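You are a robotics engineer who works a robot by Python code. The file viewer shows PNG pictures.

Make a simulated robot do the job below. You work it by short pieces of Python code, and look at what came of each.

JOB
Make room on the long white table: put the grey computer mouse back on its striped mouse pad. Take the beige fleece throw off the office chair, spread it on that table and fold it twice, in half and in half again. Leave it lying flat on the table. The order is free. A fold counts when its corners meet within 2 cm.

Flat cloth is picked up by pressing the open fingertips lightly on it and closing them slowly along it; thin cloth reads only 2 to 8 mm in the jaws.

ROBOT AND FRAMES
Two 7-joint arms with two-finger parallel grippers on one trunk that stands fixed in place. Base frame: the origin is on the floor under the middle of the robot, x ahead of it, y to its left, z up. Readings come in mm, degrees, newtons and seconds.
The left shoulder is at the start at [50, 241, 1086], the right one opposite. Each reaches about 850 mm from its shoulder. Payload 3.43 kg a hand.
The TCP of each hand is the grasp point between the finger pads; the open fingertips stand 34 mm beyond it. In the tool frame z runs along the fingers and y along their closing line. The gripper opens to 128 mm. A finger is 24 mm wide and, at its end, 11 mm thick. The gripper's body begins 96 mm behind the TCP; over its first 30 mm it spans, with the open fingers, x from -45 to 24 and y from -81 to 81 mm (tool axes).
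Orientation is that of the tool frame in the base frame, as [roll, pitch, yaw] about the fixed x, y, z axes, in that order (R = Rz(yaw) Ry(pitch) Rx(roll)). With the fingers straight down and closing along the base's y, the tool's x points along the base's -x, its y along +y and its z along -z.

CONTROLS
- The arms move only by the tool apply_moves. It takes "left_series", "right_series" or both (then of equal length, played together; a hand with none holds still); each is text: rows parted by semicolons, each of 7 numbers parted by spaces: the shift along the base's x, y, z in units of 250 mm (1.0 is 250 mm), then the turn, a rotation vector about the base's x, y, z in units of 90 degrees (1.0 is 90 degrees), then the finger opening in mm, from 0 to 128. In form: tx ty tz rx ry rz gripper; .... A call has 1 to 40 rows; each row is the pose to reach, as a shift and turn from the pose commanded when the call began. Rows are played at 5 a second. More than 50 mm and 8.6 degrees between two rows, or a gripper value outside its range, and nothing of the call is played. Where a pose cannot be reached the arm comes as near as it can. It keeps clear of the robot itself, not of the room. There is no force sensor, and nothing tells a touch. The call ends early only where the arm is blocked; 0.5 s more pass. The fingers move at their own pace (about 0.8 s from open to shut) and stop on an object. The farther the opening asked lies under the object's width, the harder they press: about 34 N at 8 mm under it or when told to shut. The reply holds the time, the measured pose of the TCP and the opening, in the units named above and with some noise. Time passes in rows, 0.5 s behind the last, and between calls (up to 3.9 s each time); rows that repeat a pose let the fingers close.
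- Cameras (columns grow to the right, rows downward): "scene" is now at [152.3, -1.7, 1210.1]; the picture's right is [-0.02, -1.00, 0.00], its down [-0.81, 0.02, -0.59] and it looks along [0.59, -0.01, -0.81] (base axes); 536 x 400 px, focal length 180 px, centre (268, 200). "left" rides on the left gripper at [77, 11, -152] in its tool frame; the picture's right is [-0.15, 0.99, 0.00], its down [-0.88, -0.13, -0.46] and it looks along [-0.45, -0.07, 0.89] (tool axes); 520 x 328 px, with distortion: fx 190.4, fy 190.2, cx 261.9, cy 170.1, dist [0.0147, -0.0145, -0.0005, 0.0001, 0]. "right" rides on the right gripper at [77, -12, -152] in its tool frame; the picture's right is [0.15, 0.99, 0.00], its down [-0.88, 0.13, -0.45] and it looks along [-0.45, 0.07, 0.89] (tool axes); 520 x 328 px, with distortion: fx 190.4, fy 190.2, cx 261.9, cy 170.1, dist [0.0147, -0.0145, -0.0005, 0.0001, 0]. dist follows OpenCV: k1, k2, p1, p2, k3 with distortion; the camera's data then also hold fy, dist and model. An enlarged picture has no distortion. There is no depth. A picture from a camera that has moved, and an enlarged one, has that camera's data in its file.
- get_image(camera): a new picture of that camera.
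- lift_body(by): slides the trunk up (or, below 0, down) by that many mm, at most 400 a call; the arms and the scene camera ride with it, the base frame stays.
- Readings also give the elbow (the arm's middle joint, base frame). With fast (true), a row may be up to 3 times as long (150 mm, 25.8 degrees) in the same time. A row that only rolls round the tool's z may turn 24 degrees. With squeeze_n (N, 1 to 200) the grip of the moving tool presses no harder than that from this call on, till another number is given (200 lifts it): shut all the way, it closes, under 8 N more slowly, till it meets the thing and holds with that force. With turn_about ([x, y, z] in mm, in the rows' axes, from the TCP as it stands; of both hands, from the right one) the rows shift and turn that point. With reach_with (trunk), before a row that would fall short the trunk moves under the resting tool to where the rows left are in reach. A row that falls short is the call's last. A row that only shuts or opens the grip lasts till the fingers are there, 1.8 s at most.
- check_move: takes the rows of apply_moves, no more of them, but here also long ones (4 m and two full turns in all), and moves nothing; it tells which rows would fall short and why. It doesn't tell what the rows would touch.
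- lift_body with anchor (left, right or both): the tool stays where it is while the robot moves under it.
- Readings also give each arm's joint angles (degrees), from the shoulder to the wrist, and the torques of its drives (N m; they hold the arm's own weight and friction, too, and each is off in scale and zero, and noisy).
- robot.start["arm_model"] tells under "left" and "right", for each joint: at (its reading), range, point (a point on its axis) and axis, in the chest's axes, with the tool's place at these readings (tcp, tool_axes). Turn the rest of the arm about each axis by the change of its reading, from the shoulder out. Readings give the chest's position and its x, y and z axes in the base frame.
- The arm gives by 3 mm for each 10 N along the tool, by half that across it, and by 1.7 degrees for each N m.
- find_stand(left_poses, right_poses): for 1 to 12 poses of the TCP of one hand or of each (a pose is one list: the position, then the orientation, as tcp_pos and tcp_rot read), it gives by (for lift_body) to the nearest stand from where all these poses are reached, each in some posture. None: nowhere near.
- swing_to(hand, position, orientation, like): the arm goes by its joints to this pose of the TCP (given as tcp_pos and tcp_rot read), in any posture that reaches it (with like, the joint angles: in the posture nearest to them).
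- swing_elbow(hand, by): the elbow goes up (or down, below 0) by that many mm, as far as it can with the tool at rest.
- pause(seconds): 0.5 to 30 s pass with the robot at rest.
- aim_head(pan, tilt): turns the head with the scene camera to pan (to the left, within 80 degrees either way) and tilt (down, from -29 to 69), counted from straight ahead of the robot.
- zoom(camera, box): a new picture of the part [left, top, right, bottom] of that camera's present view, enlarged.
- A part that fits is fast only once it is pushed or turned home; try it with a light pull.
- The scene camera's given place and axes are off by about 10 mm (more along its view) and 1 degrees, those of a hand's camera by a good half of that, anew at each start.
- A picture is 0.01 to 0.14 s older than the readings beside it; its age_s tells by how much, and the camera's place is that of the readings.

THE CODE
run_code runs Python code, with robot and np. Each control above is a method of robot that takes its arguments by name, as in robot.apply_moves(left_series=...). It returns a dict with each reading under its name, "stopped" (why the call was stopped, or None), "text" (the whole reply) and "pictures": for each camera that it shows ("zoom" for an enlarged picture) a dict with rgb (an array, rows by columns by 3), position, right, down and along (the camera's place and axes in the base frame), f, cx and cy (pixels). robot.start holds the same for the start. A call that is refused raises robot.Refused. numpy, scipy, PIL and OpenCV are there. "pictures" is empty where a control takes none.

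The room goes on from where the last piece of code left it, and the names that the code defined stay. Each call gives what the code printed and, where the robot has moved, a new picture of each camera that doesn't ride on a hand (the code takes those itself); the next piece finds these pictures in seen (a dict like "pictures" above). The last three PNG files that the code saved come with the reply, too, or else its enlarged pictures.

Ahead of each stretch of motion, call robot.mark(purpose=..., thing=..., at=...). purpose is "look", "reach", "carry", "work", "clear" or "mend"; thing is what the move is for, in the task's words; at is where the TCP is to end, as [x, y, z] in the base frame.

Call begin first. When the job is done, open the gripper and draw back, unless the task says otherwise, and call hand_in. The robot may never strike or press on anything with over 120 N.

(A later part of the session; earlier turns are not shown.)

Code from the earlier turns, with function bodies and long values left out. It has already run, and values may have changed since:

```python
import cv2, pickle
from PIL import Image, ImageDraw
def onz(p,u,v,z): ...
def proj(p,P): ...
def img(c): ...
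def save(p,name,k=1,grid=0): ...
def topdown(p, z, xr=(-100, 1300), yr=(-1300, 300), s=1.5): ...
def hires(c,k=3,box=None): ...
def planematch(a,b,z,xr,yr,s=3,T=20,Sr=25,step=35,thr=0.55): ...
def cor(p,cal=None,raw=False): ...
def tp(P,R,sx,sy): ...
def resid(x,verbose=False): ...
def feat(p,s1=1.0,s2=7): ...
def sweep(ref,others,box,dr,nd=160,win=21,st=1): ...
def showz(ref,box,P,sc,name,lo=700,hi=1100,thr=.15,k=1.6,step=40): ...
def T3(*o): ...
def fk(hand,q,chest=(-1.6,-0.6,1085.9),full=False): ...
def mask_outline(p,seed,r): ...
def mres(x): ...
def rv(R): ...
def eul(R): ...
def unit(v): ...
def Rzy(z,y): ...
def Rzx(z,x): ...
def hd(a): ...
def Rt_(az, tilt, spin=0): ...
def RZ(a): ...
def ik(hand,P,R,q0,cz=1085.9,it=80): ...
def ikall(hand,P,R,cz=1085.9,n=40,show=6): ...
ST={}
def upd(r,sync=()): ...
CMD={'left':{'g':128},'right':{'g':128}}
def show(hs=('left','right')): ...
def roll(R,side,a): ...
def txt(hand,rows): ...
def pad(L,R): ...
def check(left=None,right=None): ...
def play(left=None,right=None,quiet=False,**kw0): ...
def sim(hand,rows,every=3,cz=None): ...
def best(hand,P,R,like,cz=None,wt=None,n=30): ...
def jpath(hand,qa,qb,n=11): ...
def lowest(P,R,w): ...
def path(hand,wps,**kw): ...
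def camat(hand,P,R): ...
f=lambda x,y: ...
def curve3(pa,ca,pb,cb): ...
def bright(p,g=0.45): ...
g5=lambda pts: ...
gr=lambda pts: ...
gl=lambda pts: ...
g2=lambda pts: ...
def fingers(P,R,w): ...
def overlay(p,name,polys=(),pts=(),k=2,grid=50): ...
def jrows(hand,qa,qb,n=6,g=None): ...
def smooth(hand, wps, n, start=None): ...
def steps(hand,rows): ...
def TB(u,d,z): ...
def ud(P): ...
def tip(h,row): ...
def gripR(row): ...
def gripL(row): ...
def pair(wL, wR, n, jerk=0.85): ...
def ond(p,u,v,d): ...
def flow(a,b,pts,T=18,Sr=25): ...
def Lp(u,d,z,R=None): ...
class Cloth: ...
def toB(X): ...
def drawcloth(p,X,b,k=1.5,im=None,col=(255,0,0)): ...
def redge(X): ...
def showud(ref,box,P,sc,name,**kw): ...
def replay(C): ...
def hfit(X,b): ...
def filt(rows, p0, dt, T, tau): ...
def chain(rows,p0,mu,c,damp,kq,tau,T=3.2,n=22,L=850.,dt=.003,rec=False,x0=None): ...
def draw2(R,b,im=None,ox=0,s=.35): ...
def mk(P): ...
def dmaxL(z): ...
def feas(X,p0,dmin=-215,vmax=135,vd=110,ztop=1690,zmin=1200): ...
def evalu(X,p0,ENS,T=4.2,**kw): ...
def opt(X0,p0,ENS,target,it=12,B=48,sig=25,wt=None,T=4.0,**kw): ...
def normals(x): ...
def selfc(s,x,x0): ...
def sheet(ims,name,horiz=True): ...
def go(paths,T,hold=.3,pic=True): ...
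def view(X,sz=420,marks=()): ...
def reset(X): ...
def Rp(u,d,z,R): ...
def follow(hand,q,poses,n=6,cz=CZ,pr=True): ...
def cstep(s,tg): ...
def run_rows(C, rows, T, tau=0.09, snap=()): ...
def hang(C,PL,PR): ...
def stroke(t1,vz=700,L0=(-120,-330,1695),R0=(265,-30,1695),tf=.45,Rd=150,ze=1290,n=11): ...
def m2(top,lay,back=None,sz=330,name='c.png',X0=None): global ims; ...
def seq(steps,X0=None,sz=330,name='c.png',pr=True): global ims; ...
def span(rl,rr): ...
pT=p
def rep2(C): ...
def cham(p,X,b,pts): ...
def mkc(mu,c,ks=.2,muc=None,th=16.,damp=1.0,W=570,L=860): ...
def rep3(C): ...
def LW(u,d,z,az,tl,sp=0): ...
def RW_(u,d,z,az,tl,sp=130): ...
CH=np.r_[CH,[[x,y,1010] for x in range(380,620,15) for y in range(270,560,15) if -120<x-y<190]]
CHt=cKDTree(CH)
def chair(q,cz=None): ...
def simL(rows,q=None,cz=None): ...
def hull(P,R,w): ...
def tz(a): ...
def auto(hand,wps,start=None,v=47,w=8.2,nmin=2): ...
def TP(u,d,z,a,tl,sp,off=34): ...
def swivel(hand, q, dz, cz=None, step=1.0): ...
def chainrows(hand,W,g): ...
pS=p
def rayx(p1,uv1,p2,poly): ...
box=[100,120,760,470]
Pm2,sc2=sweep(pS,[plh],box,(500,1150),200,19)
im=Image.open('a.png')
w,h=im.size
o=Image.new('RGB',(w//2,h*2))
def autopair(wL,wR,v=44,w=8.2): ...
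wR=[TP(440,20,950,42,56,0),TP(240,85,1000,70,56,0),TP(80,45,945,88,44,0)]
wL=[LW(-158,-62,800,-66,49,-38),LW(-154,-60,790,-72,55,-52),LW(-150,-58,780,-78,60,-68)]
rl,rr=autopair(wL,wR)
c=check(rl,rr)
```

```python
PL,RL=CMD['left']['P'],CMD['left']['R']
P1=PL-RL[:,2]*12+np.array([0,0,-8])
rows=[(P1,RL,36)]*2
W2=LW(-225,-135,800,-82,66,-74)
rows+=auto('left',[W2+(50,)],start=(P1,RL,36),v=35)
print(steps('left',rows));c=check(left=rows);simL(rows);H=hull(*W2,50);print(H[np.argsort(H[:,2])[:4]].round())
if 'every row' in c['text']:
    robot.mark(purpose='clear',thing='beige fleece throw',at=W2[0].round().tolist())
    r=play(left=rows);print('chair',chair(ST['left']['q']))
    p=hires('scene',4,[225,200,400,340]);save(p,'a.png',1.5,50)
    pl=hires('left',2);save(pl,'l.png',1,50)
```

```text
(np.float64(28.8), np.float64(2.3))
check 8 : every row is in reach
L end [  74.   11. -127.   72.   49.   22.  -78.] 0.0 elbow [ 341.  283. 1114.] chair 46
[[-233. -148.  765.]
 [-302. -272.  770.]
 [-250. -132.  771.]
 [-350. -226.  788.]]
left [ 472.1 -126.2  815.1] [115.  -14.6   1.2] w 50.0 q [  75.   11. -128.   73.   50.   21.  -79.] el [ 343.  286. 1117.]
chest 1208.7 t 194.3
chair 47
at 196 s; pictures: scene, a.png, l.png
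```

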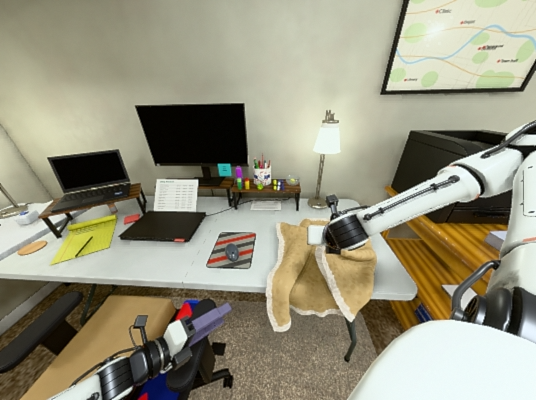

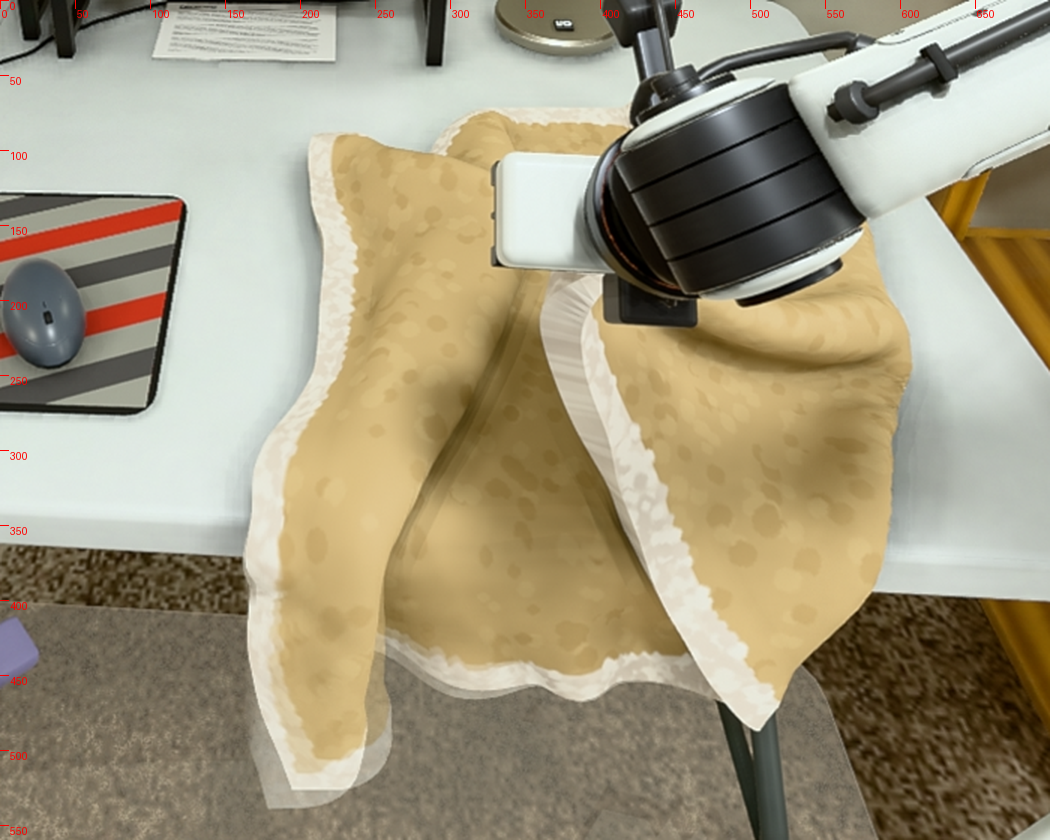

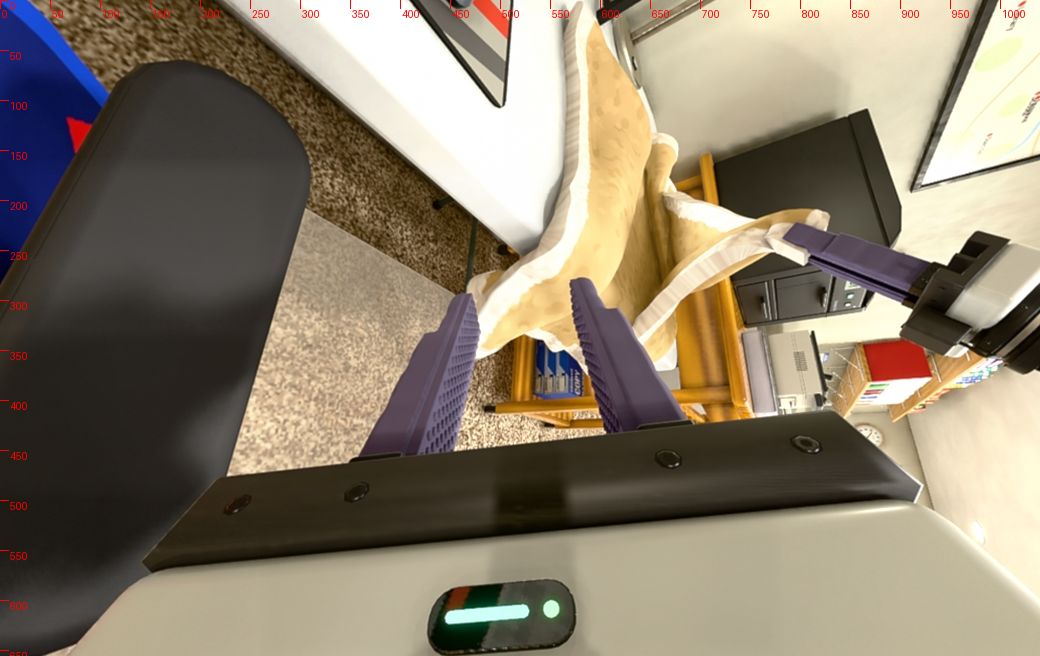

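```python
robot.pause(seconds=1.0)
pn=img('scene');pn['cam']='scene'
q0=cor(pT);
a=cv2.resize(pn['rgb'][280:400,0:260],None,fx=4,fy=4,interpolation=cv2.INTER_CUBIC)
im=Image.fromarray(a);d=ImageDraw.Draw(im)
# armrest outline from the earlier picture, carried into this one
for (x,y) in((135,728),(165,745),(168,790),(140,900),(105,735),(60,790),(0,900)):
    P=onz(q0,x/1.2,y/1.2,690);u,v=proj(cor(pn),P);u=(u+.5)*4;v=(v+.5-280)*4;d.ellipse([u-4,v-4,u+4,v+4],outline=(0,255,0))
im.save('b.png')
p=hires('scene',4,[225,200,400,340]);save(p,'a.png',1.5,50)
pl=hires('left',3,[180,60,440,240]);save(pl,'l.png',1.4,50)
pts=fk('left',ST['left']['q'],(-1.6,-.6,ST['cz']),True)[2];S=np.linspace(pts[3],pts[5],12);dd,ii=CHt.query(S);print(dd.round(),S[dd.argmin()].round(),CH[ii[dd.argmin()]].round());print(ST['left']['tq'])
```

```text
[103.  89.  75.  65.  56.  48.  49.  59.  73.  93. 112. 133.] [ 386.  195. 1024.] [401. 224. 988.]
[20.8  -1.2   3.91  0.64  0.14  0.75  0.01]
at 198 s; pictures: scene, b.png, a.png, l.png
```

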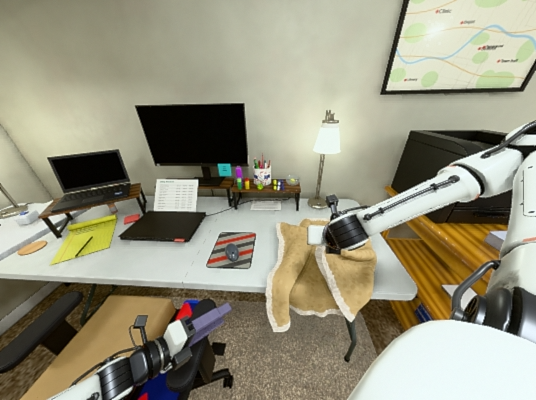

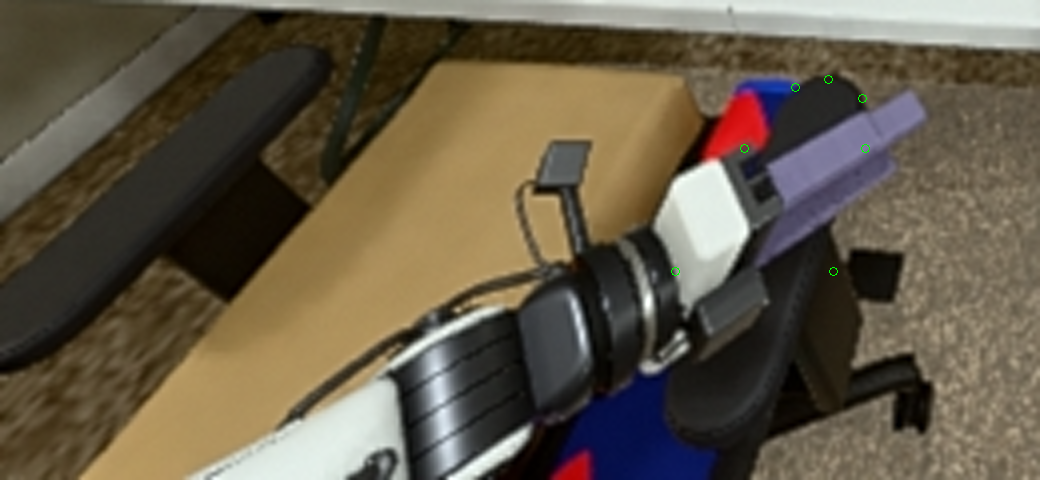

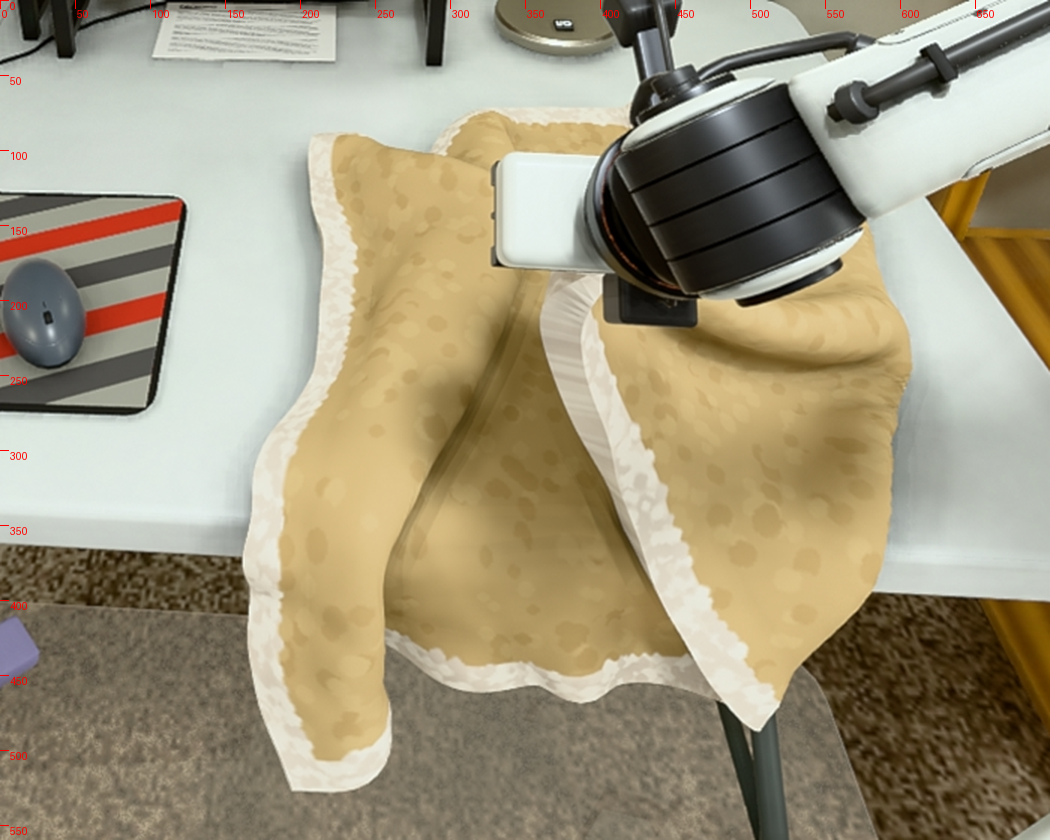

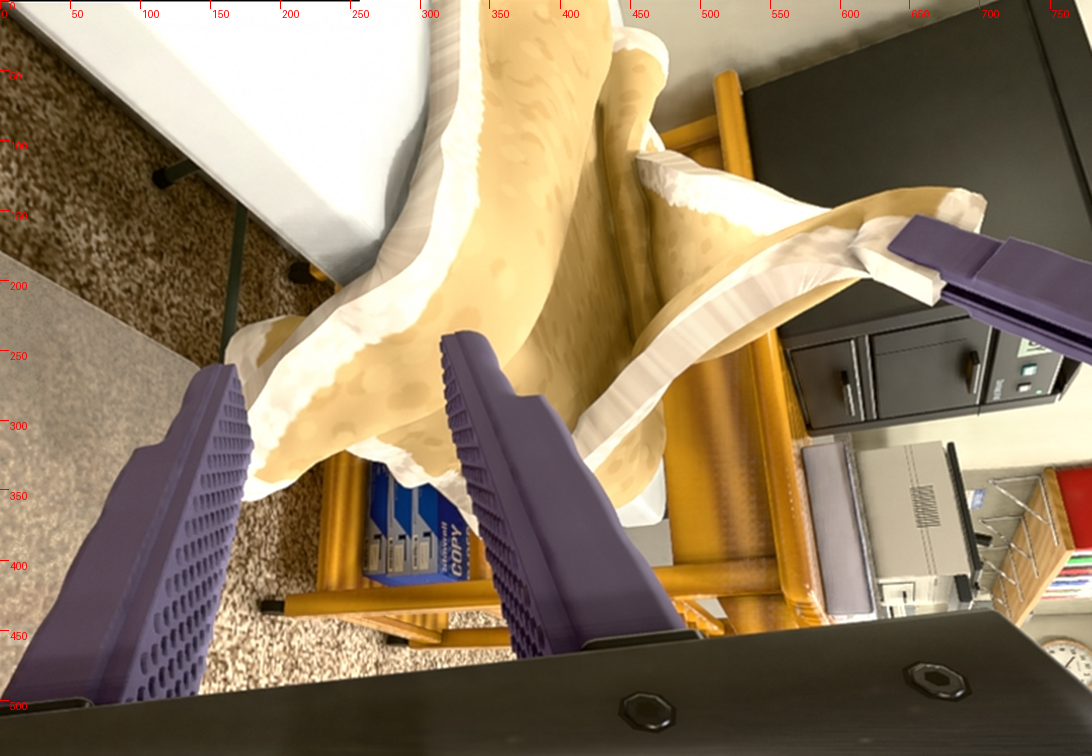

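```python
pC=hires('scene',6,[255,275,315,340]);save(pC,'a.png',2.4,50)
plC=hires('left',6,[225,120,310,195]);save(plC,'l.png',2,50)
```

```text
at 198 s; pictures: a.png, l.png
```

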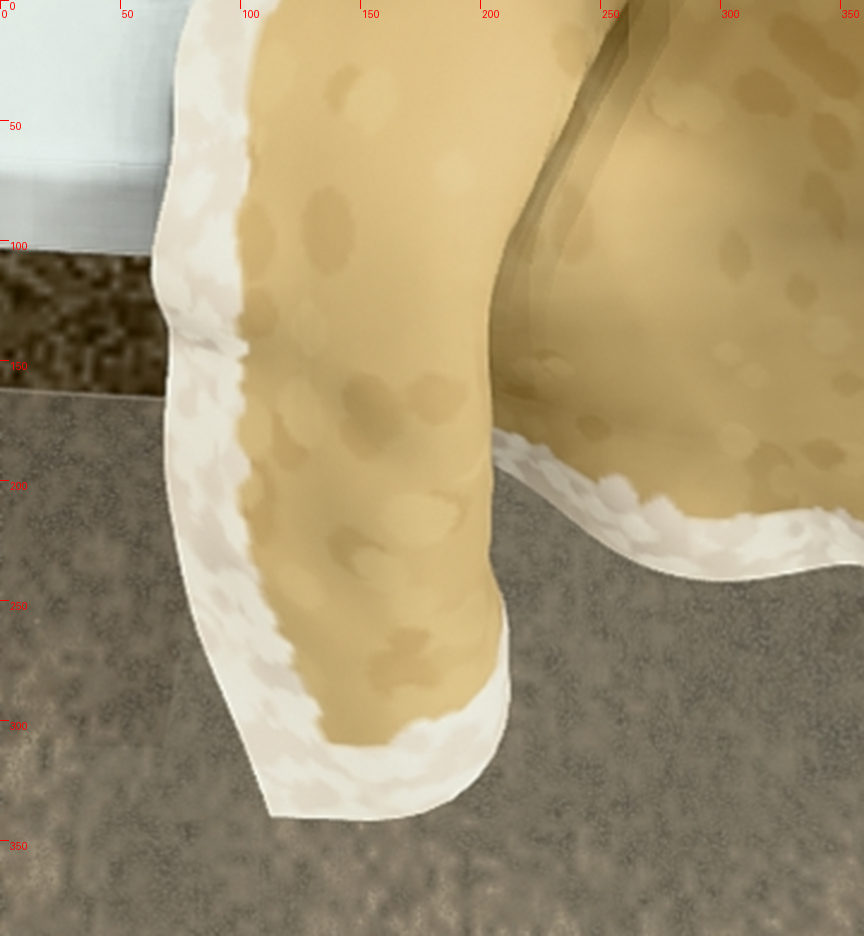

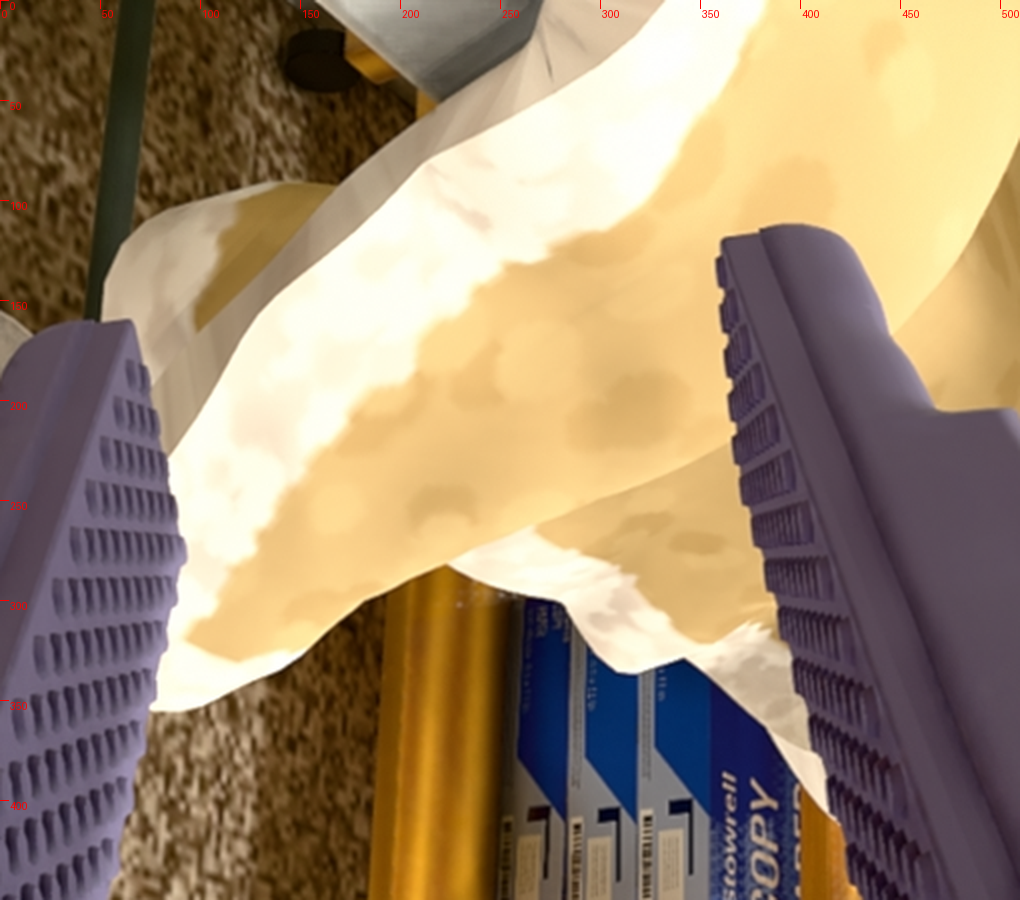

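```python
for nm,a,b in(('inner corner',(136,309),(93,318)),('spot',(155,172),(315,205)),('spot2',(150,228),(220,255)),('trim kink',(101,143),(252,132)),('edge kink',(71,136),(213,82))):
    P,e=T3((pC,*a),(plC,*b));print(nm,ud(P).round(),e)
qc=cor(pC)
for z in(660,680,700): print(z,ud(onz(qc,113,339,z)).round(),proj(cor(plC),onz(qc,113,339,z)).round())
```

```text
inner corner [-66. -84. 635.] [0.2, 0.2]
spot [-56. -51. 725.] [0.5, 0.5]
spot2 [-58. -64. 687.] [0.7, 0.7]
trim kink [-89. -35. 719.] [2.6, 2.6]
edge kink [-109.  -26.  715.] [0.7, 0.7]
660 [ -79. -113.  660.] [117. 375.]
680 [ -79. -122.  680.] [162. 394.]
700 [ -78. -131.  700.] [211. 415.]
at 198 s; pictures: none, as the robot has not moved
```

```python
for W in(LW(-215,-50,1030,-70,55,-40),LW(-215,-40,1050,-66,45,-40),LW(-210,-50,1080,-66,45,-50)):
    rl=auto('left',[LW(-195,-90,900,-76,58,-60)+(50,),W+(50,)]);q=simL(rl);print('after lowering',chair(q,1020));check(left=rl)
wR=[TP(15,52,875,90,32,0),TP(-35,50,815,90,20,0)]
rr=auto('right',[w+(0,) for w in wR],v=35);check(right=rr);sim('right',rr,4)
```

```text
L end [ 122.   -7. -138.   84.   64.    9.  -72.] 0.1 elbow [ 316.  187. 1358.] chair 51
after lowering 165
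check 10 : every row is in reach
L end [ 133.  -21. -147.   75.   36.   20.  -23.] 0.0 elbow [ 270.  121. 1391.] chair 50
after lowering 227
check 12 : every row is in reach
L end [ 139.  -20. -147.   78.   38.   22.  -13.] 0.0 elbow [ 250.  122. 1413.] chair 51
after lowering 234
check 12 : every row is in reach
check 9 : every row is in reach
0 [ 374. -482.  967.] [ -5. 107. -21. 138.  36. -71. -65.] 0.0 0.0 [  75. -540. 1293.]
4 [ 430. -443.  897.] [-51. 115.  20. 121.  51. -60. -68.] 0.0 0.0 [ 167. -520. 1281.]
8 [ 464. -415.  847.] [-65. 127.  27. 105.  69. -48. -75.] 0.1 0.0 [ 230. -485. 1275.]
at 198 s; pictures: scene
```

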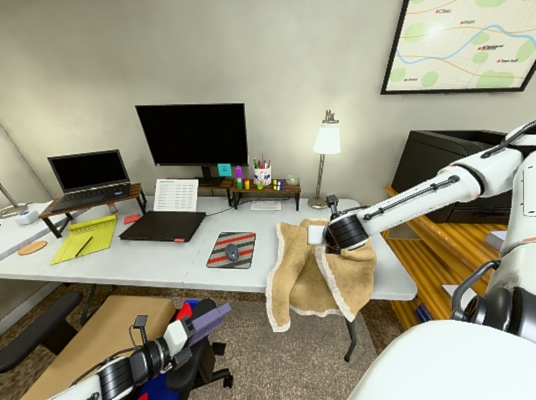

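```python
for tl in(42,50):
    W=[TP(20,45,875,92,tl+2,0),TP(-35,45,812,96,tl,0),TP(-45,30,880,96,tl,0),TP(-70,170,1000,100,58,0)]
    o=follow('right',ST['right']['q'],W,10,ST['cz']);check(right=chainrows('right',W,0))
    follow('right',o[-1],[TP(-75,300,800,105,60,0)],10,1020)
```

```text
[ -2  67 -19 130  15 -87 -92] 0.0 0.0 el [ 326. -167. 1081.] wr [  27. -142. 1069.]
   [  7  54 -30 118   8 -83 -99] 0.0 0.0 el [ 282. -177. 1021.] wr [ -16. -135. 1013.]
   [  13   55  -27  127   14  -95 -102] 0.1 0.0 el [ 270. -162. 1030.] wr [ -26. -150. 1081.]
   [  28   58  -24  113   13  -82 -115] 0.0 0.0 el [ 251. -128. 1064.] wr [ -30.  -56. 1143.]
check 13 : every row is in reach
   [  38   54  -27   83   18  -57 -132] 0.0 0.0 el [ 216. -111.  882.] wr [-14.  74. 935.]
   [ -4  65 -24 131   1 -88 -88] 0.0 0.0 el [ 327. -176. 1068.] wr [  28. -168. 1041.]
   [  4  52 -33 119  -6 -82 -94] 0.0 0.0 el [ 285. -188. 1012.] wr [ -13. -161.  986.]
   [  9  53 -30 129   0 -94 -99] 0.1 0.0 el [ 275. -174. 1019.] wr [ -23. -176. 1053.]
   [  27   57  -24  113   12  -82 -116] 0.0 0.0 el [ 250. -129. 1061.] wr [ -30.  -56. 1143.]
check 14 : every row is in reach
   [  38   53  -26   83   18  -57 -132] 0.0 0.0 el [ 215. -112.  880.] wr [-14.  74. 935.]
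at 198 s; pictures: scene
```

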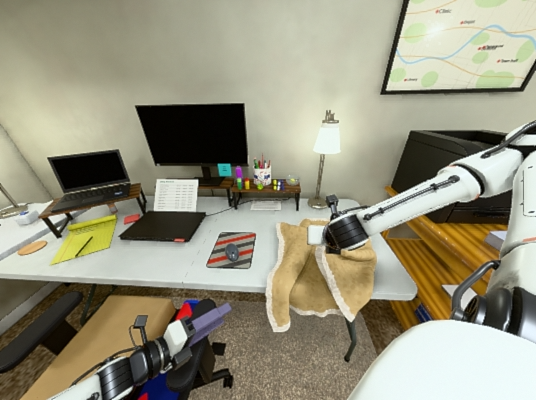

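```python
wR=[TP(18,45,872,92,43,-8),TP(-35,42,815,96,42,-18)]
wL=[LW(-195,-90,900,-76,58,-60),LW(-220,-45,1035,-68,52,-40)]
rl,rr=autopair(wL,wR,v=40);print(len(rl));c=check(rl,rr);simL(rl)
P1,R1_=wR[-1]
rr+=[(P1,R1_,36)]*3
rr+=auto('right',[TP(-62,25,880,96,44,-12)+(44,),TP(-75,150,1010,100,55,0)+(60,)],start=(P1,R1_,36),v=42)
c=check(rl,rr);print(steps('right',rr))
if 'every row' in c['text']:
    robot.mark(purpose='work',thing='beige fleece throw',at=P1.round().tolist())
    r=play(rl,rr);print('chair',chair(ST['left']['q']))
    p=hires('scene',4,[225,200,400,340]);save(p,'a.png',1.5,50)
    pl=hires('left',2);save(pl,'l.png',1,50);pr=hires('right',2);save(pr,'r.png',1,50)
```

```text
12
check 12 : every row is in reach
L end [ 128.  -15. -145.   82.   66.   15.  -63.] 0.1 elbow [ 292.  151. 1379.] chair 50
check 27 : every row is in reach
(np.float64(38.3), np.float64(3.7))
left [ 525.  -199.  1057.7] [140.6 -36.9 -14.1] w 50.0 q [ 127.  -13. -143.   82.   58.   12.  -57.] el [ 298.  160. 1374.]
right [ 548.6 -448.8 1029.2] [179.8 -54.7 -34.6] w 60.4 q [  30.   56.  -22.  116.   16.  -89. -118.] el [ 154. -493. 1061.]
chest 1206.6 t 204.0
chair 320
at 204 s; pictures: scene, a.png, l.png, r.png
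```

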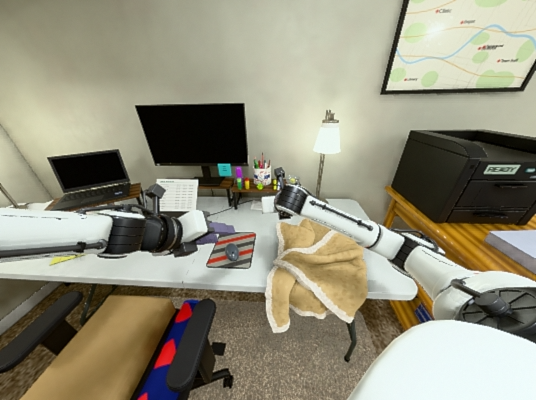

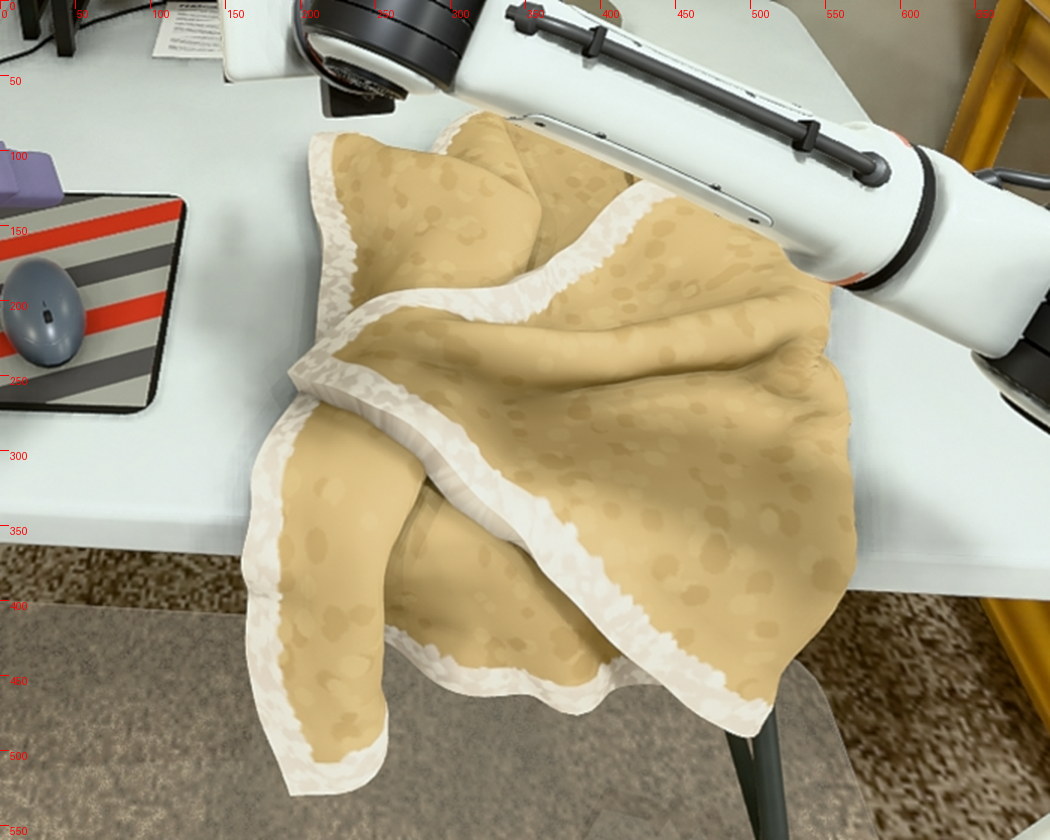

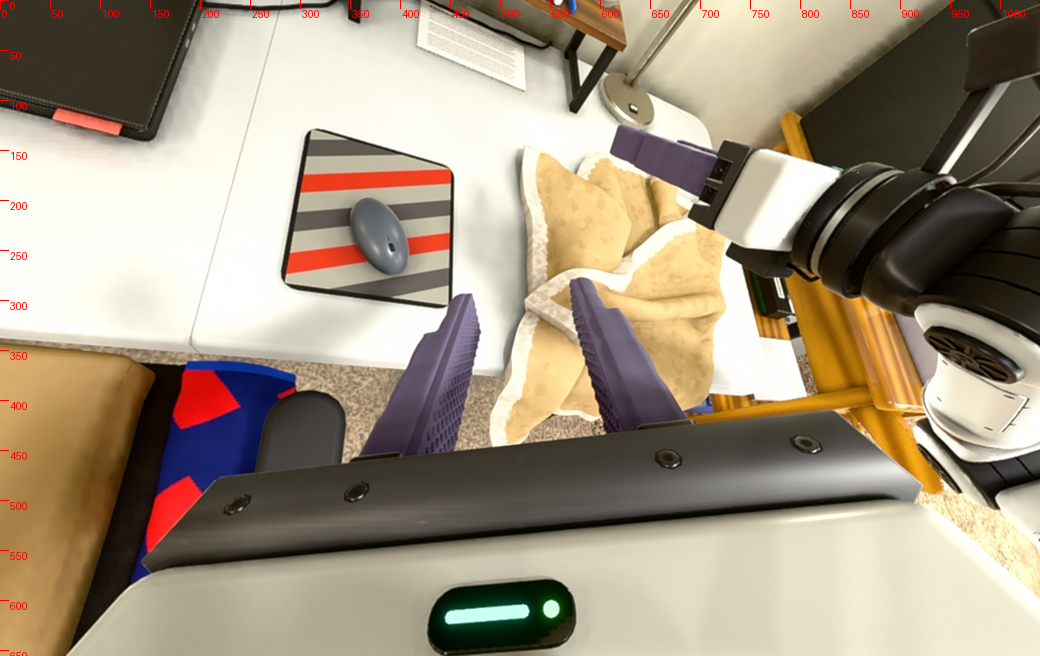

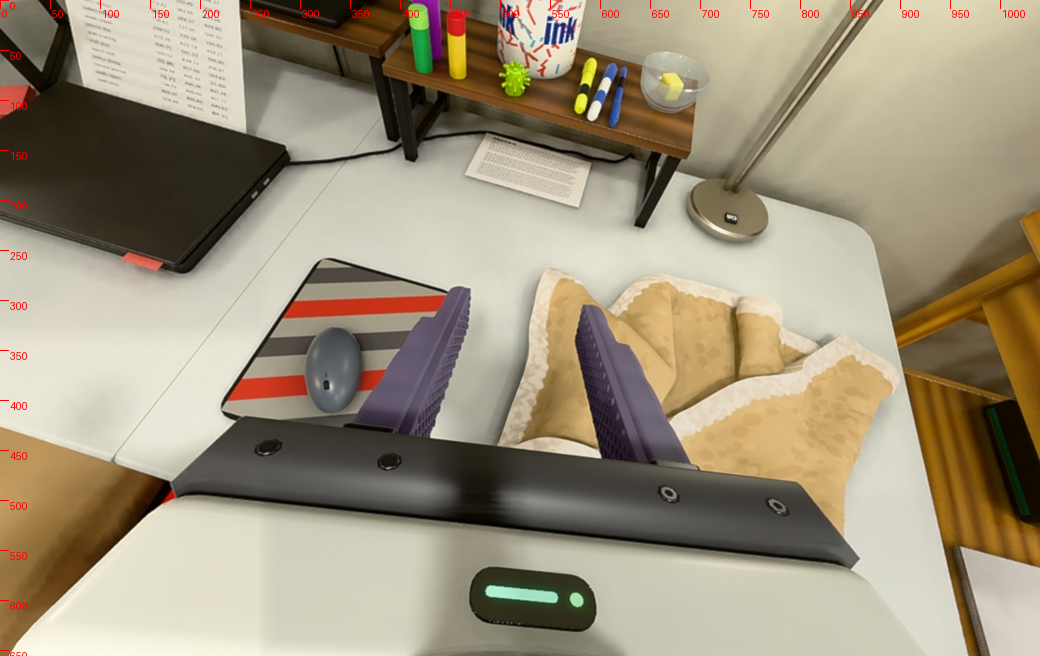

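```python
pB=hires('scene',6,[265,210,325,265]);save(pB,'a.png',2.4,50)
plB=hires('left',6,[245,60,325,150]);save(plB,'l.png',2,50)
prB=hires('right',6,[240,120,340,220]);save(prB,'r.png',1.7,50)
```

```text
at 204 s; pictures: a.png, l.png, r.png
```

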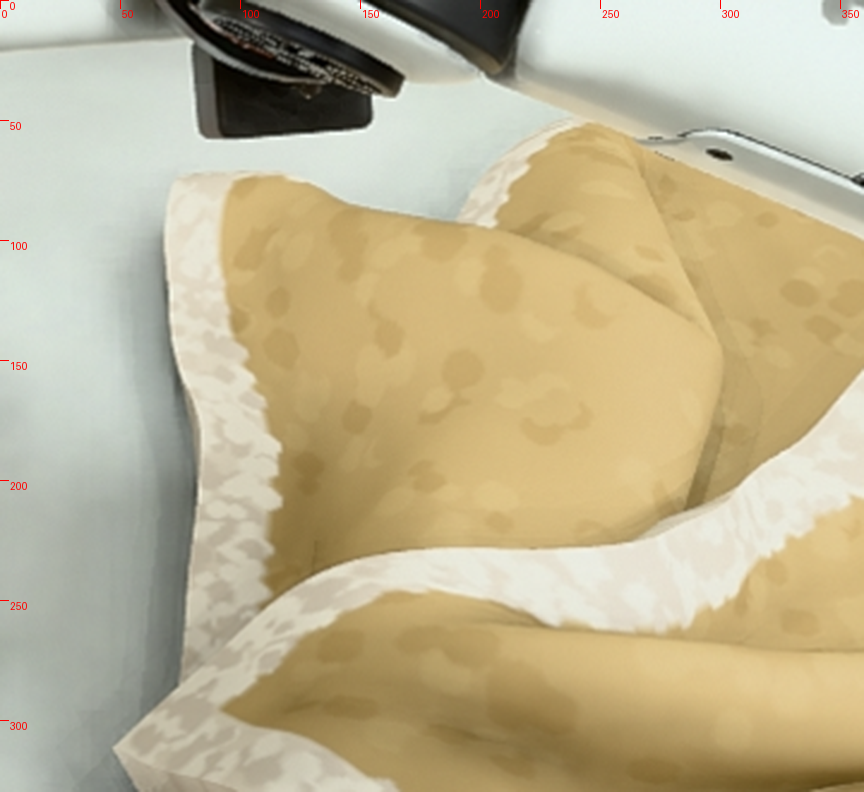

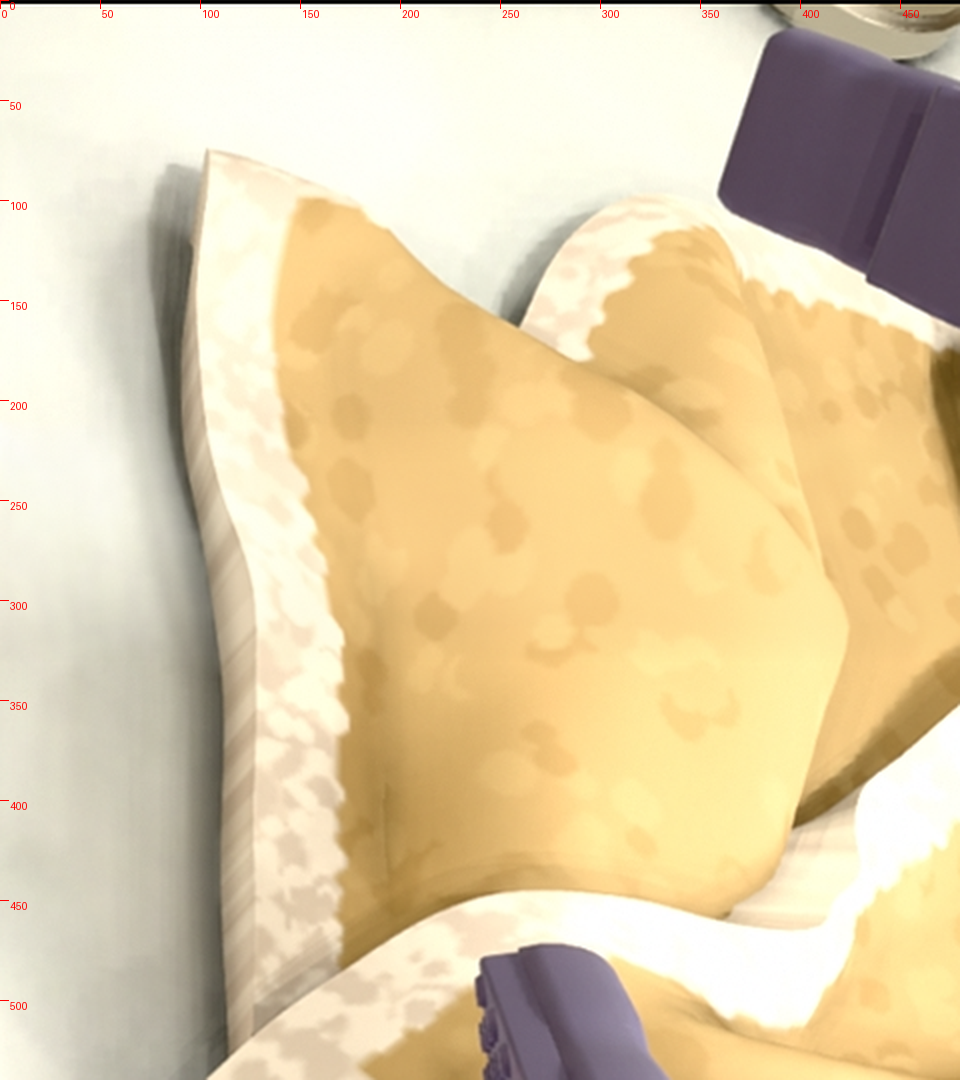

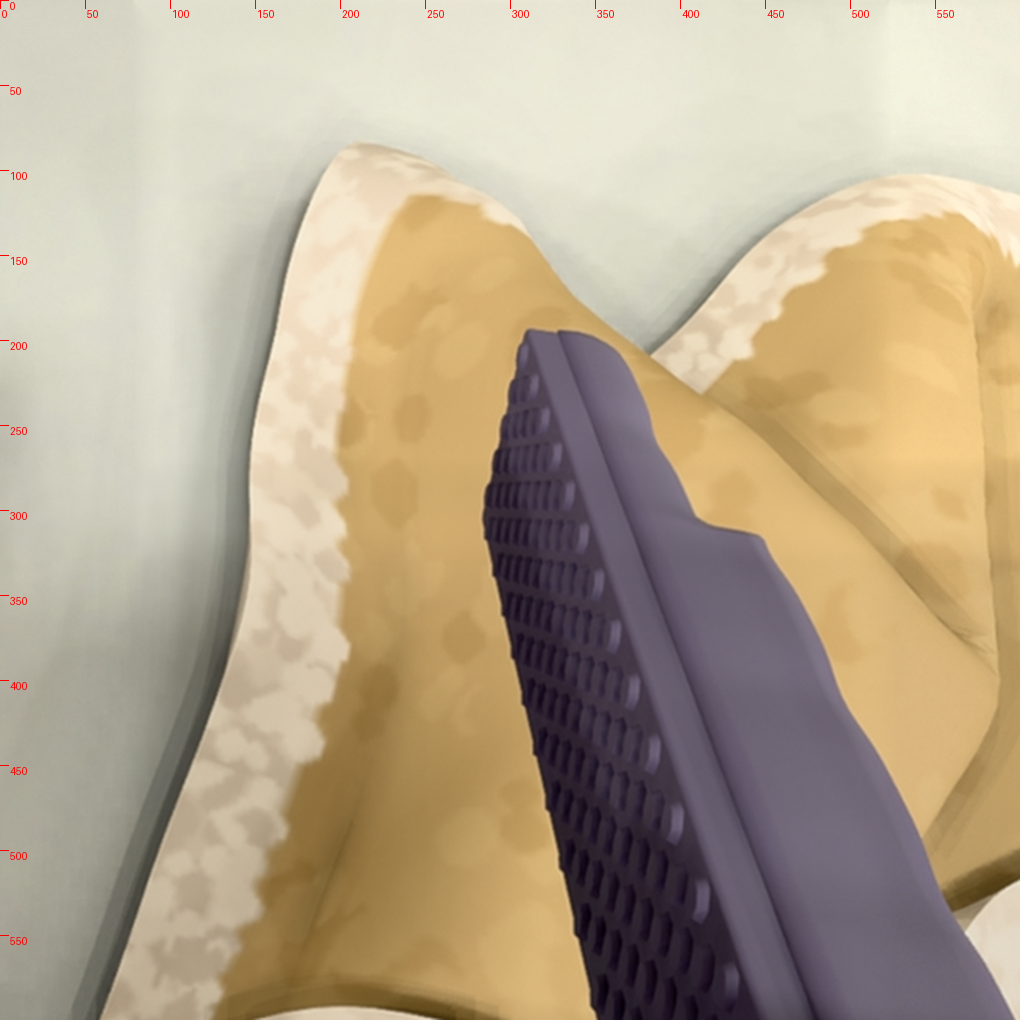

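```python
import inspect
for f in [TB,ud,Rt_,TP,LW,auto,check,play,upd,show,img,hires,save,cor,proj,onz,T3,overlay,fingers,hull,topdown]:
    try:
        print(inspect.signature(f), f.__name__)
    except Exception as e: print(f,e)
print(ST, CMD)
pS=img('scene'); pR=img('right'); pL=img('left')
h=hires('scene',4,(100,40,436,300))
save(h,'s.png',1,False)
save(pR,'r.png',2,False)
save(pL,'l.png',2,False)
```

```text
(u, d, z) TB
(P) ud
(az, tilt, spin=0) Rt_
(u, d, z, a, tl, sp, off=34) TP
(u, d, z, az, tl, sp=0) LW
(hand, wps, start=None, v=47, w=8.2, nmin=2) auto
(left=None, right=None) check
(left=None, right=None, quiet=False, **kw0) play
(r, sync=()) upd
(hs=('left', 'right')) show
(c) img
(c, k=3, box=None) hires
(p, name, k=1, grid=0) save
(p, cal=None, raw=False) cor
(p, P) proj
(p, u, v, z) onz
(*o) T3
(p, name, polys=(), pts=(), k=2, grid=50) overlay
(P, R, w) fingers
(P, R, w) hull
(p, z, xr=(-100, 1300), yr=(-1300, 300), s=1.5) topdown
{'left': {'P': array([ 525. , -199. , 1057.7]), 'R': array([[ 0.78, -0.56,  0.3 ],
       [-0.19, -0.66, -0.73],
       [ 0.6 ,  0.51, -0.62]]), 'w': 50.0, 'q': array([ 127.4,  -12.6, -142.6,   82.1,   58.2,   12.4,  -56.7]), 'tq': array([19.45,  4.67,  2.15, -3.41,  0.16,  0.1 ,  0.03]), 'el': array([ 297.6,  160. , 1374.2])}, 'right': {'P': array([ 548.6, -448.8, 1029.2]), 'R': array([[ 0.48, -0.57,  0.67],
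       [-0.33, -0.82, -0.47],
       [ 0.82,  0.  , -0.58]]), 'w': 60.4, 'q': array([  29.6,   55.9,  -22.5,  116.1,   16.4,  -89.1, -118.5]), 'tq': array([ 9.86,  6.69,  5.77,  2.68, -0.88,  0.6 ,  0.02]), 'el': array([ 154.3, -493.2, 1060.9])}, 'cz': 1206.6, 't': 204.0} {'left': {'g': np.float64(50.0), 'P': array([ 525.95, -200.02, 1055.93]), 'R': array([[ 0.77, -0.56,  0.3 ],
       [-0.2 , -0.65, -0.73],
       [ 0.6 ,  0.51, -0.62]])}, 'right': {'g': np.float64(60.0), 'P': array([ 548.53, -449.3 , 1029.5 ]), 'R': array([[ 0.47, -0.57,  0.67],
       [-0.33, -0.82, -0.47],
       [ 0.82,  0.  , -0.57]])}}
at 204 s; pictures: s.png, r.png, l.png
```

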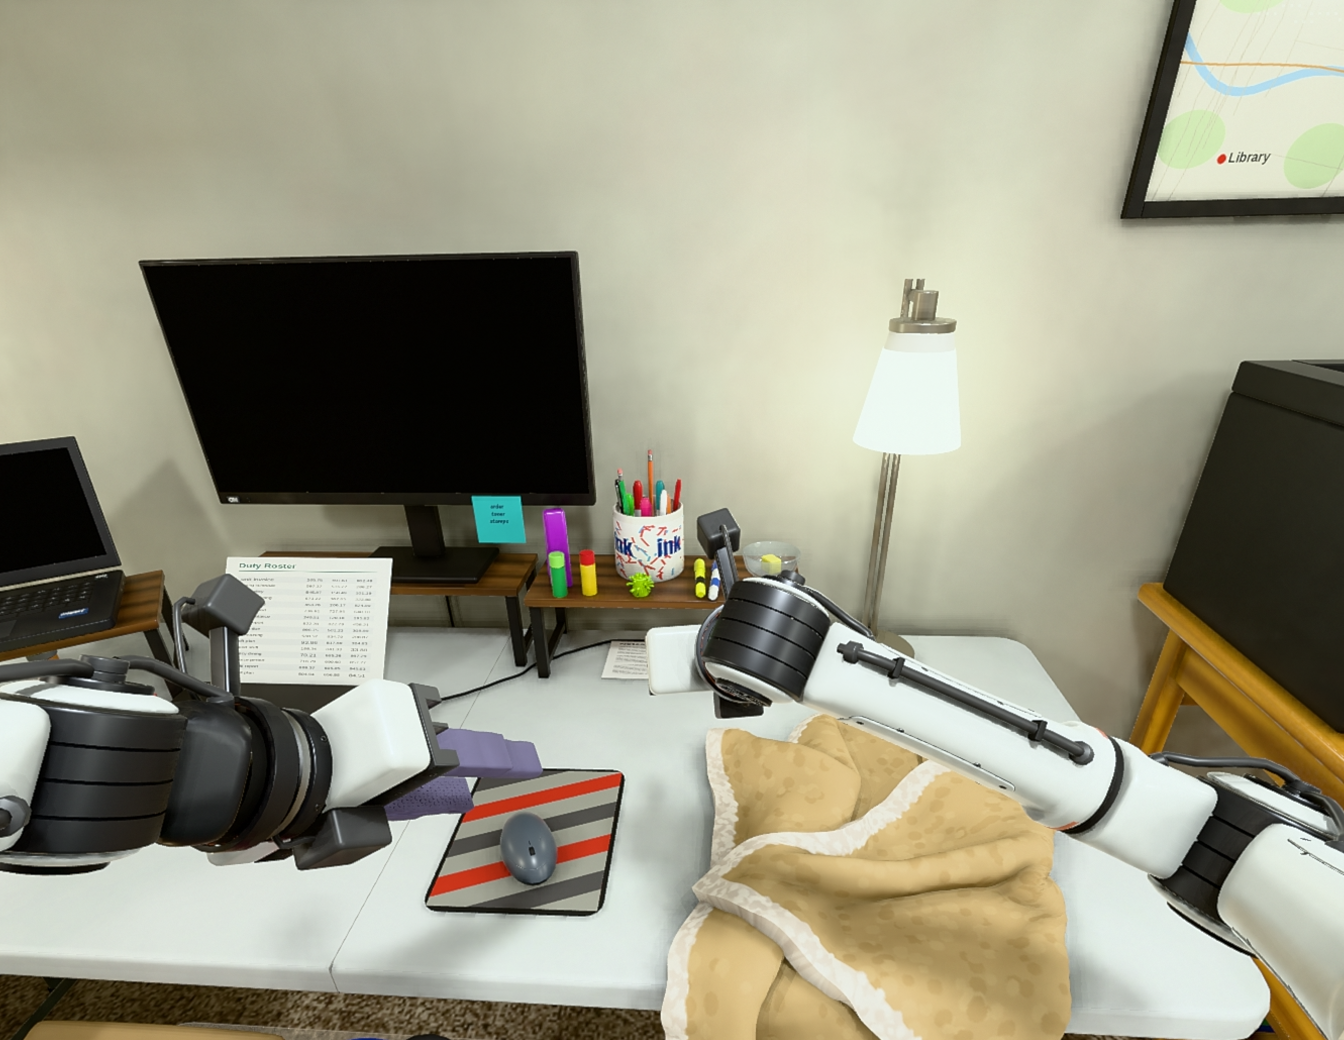

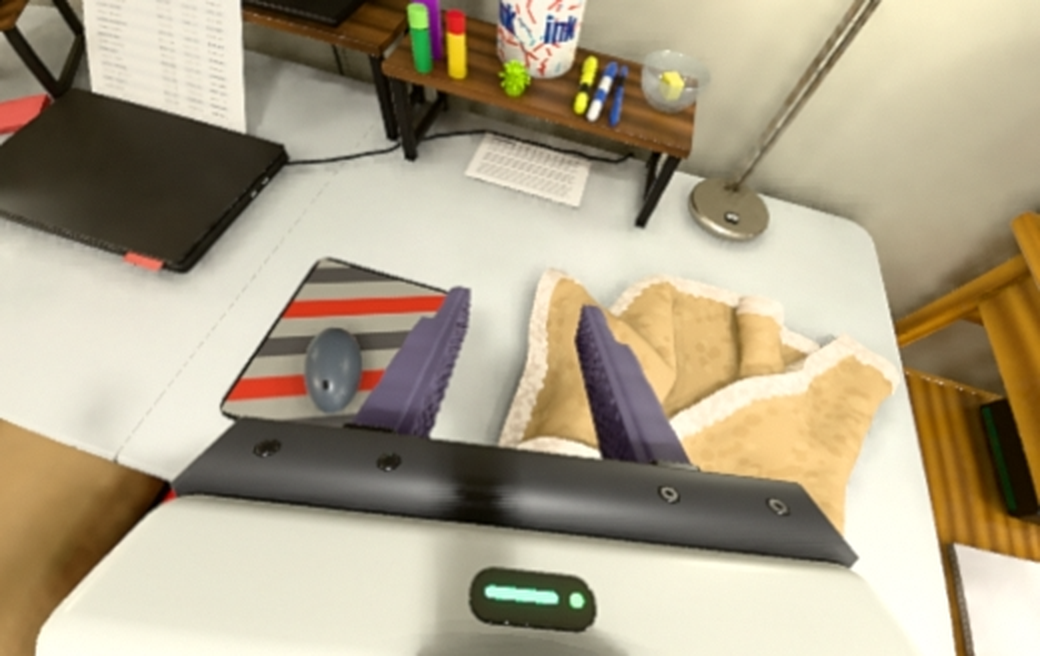

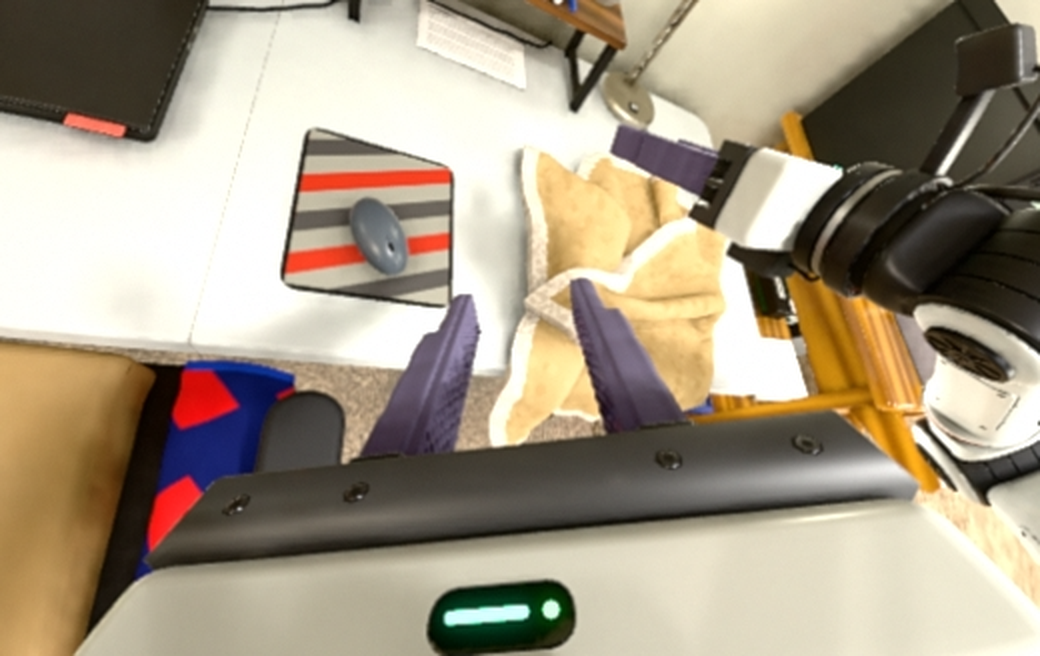

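```python
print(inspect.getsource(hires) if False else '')
h=hires('scene',6,(240,200,400,340))
save(h,'s.png',1,False)
hr=hires('right',5,(220,110,470,270))
save(hr,'r.png',1,False)
hl=hires('left',6,(220,55,400,235))
save(hl,'l.png',1,False)
print(h['rgb'].shape,hr['rgb'].shape,hl['rgb'].shape)
```

```text
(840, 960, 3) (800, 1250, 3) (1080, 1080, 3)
at 204 s; pictures: s.png, r.png, l.png
```

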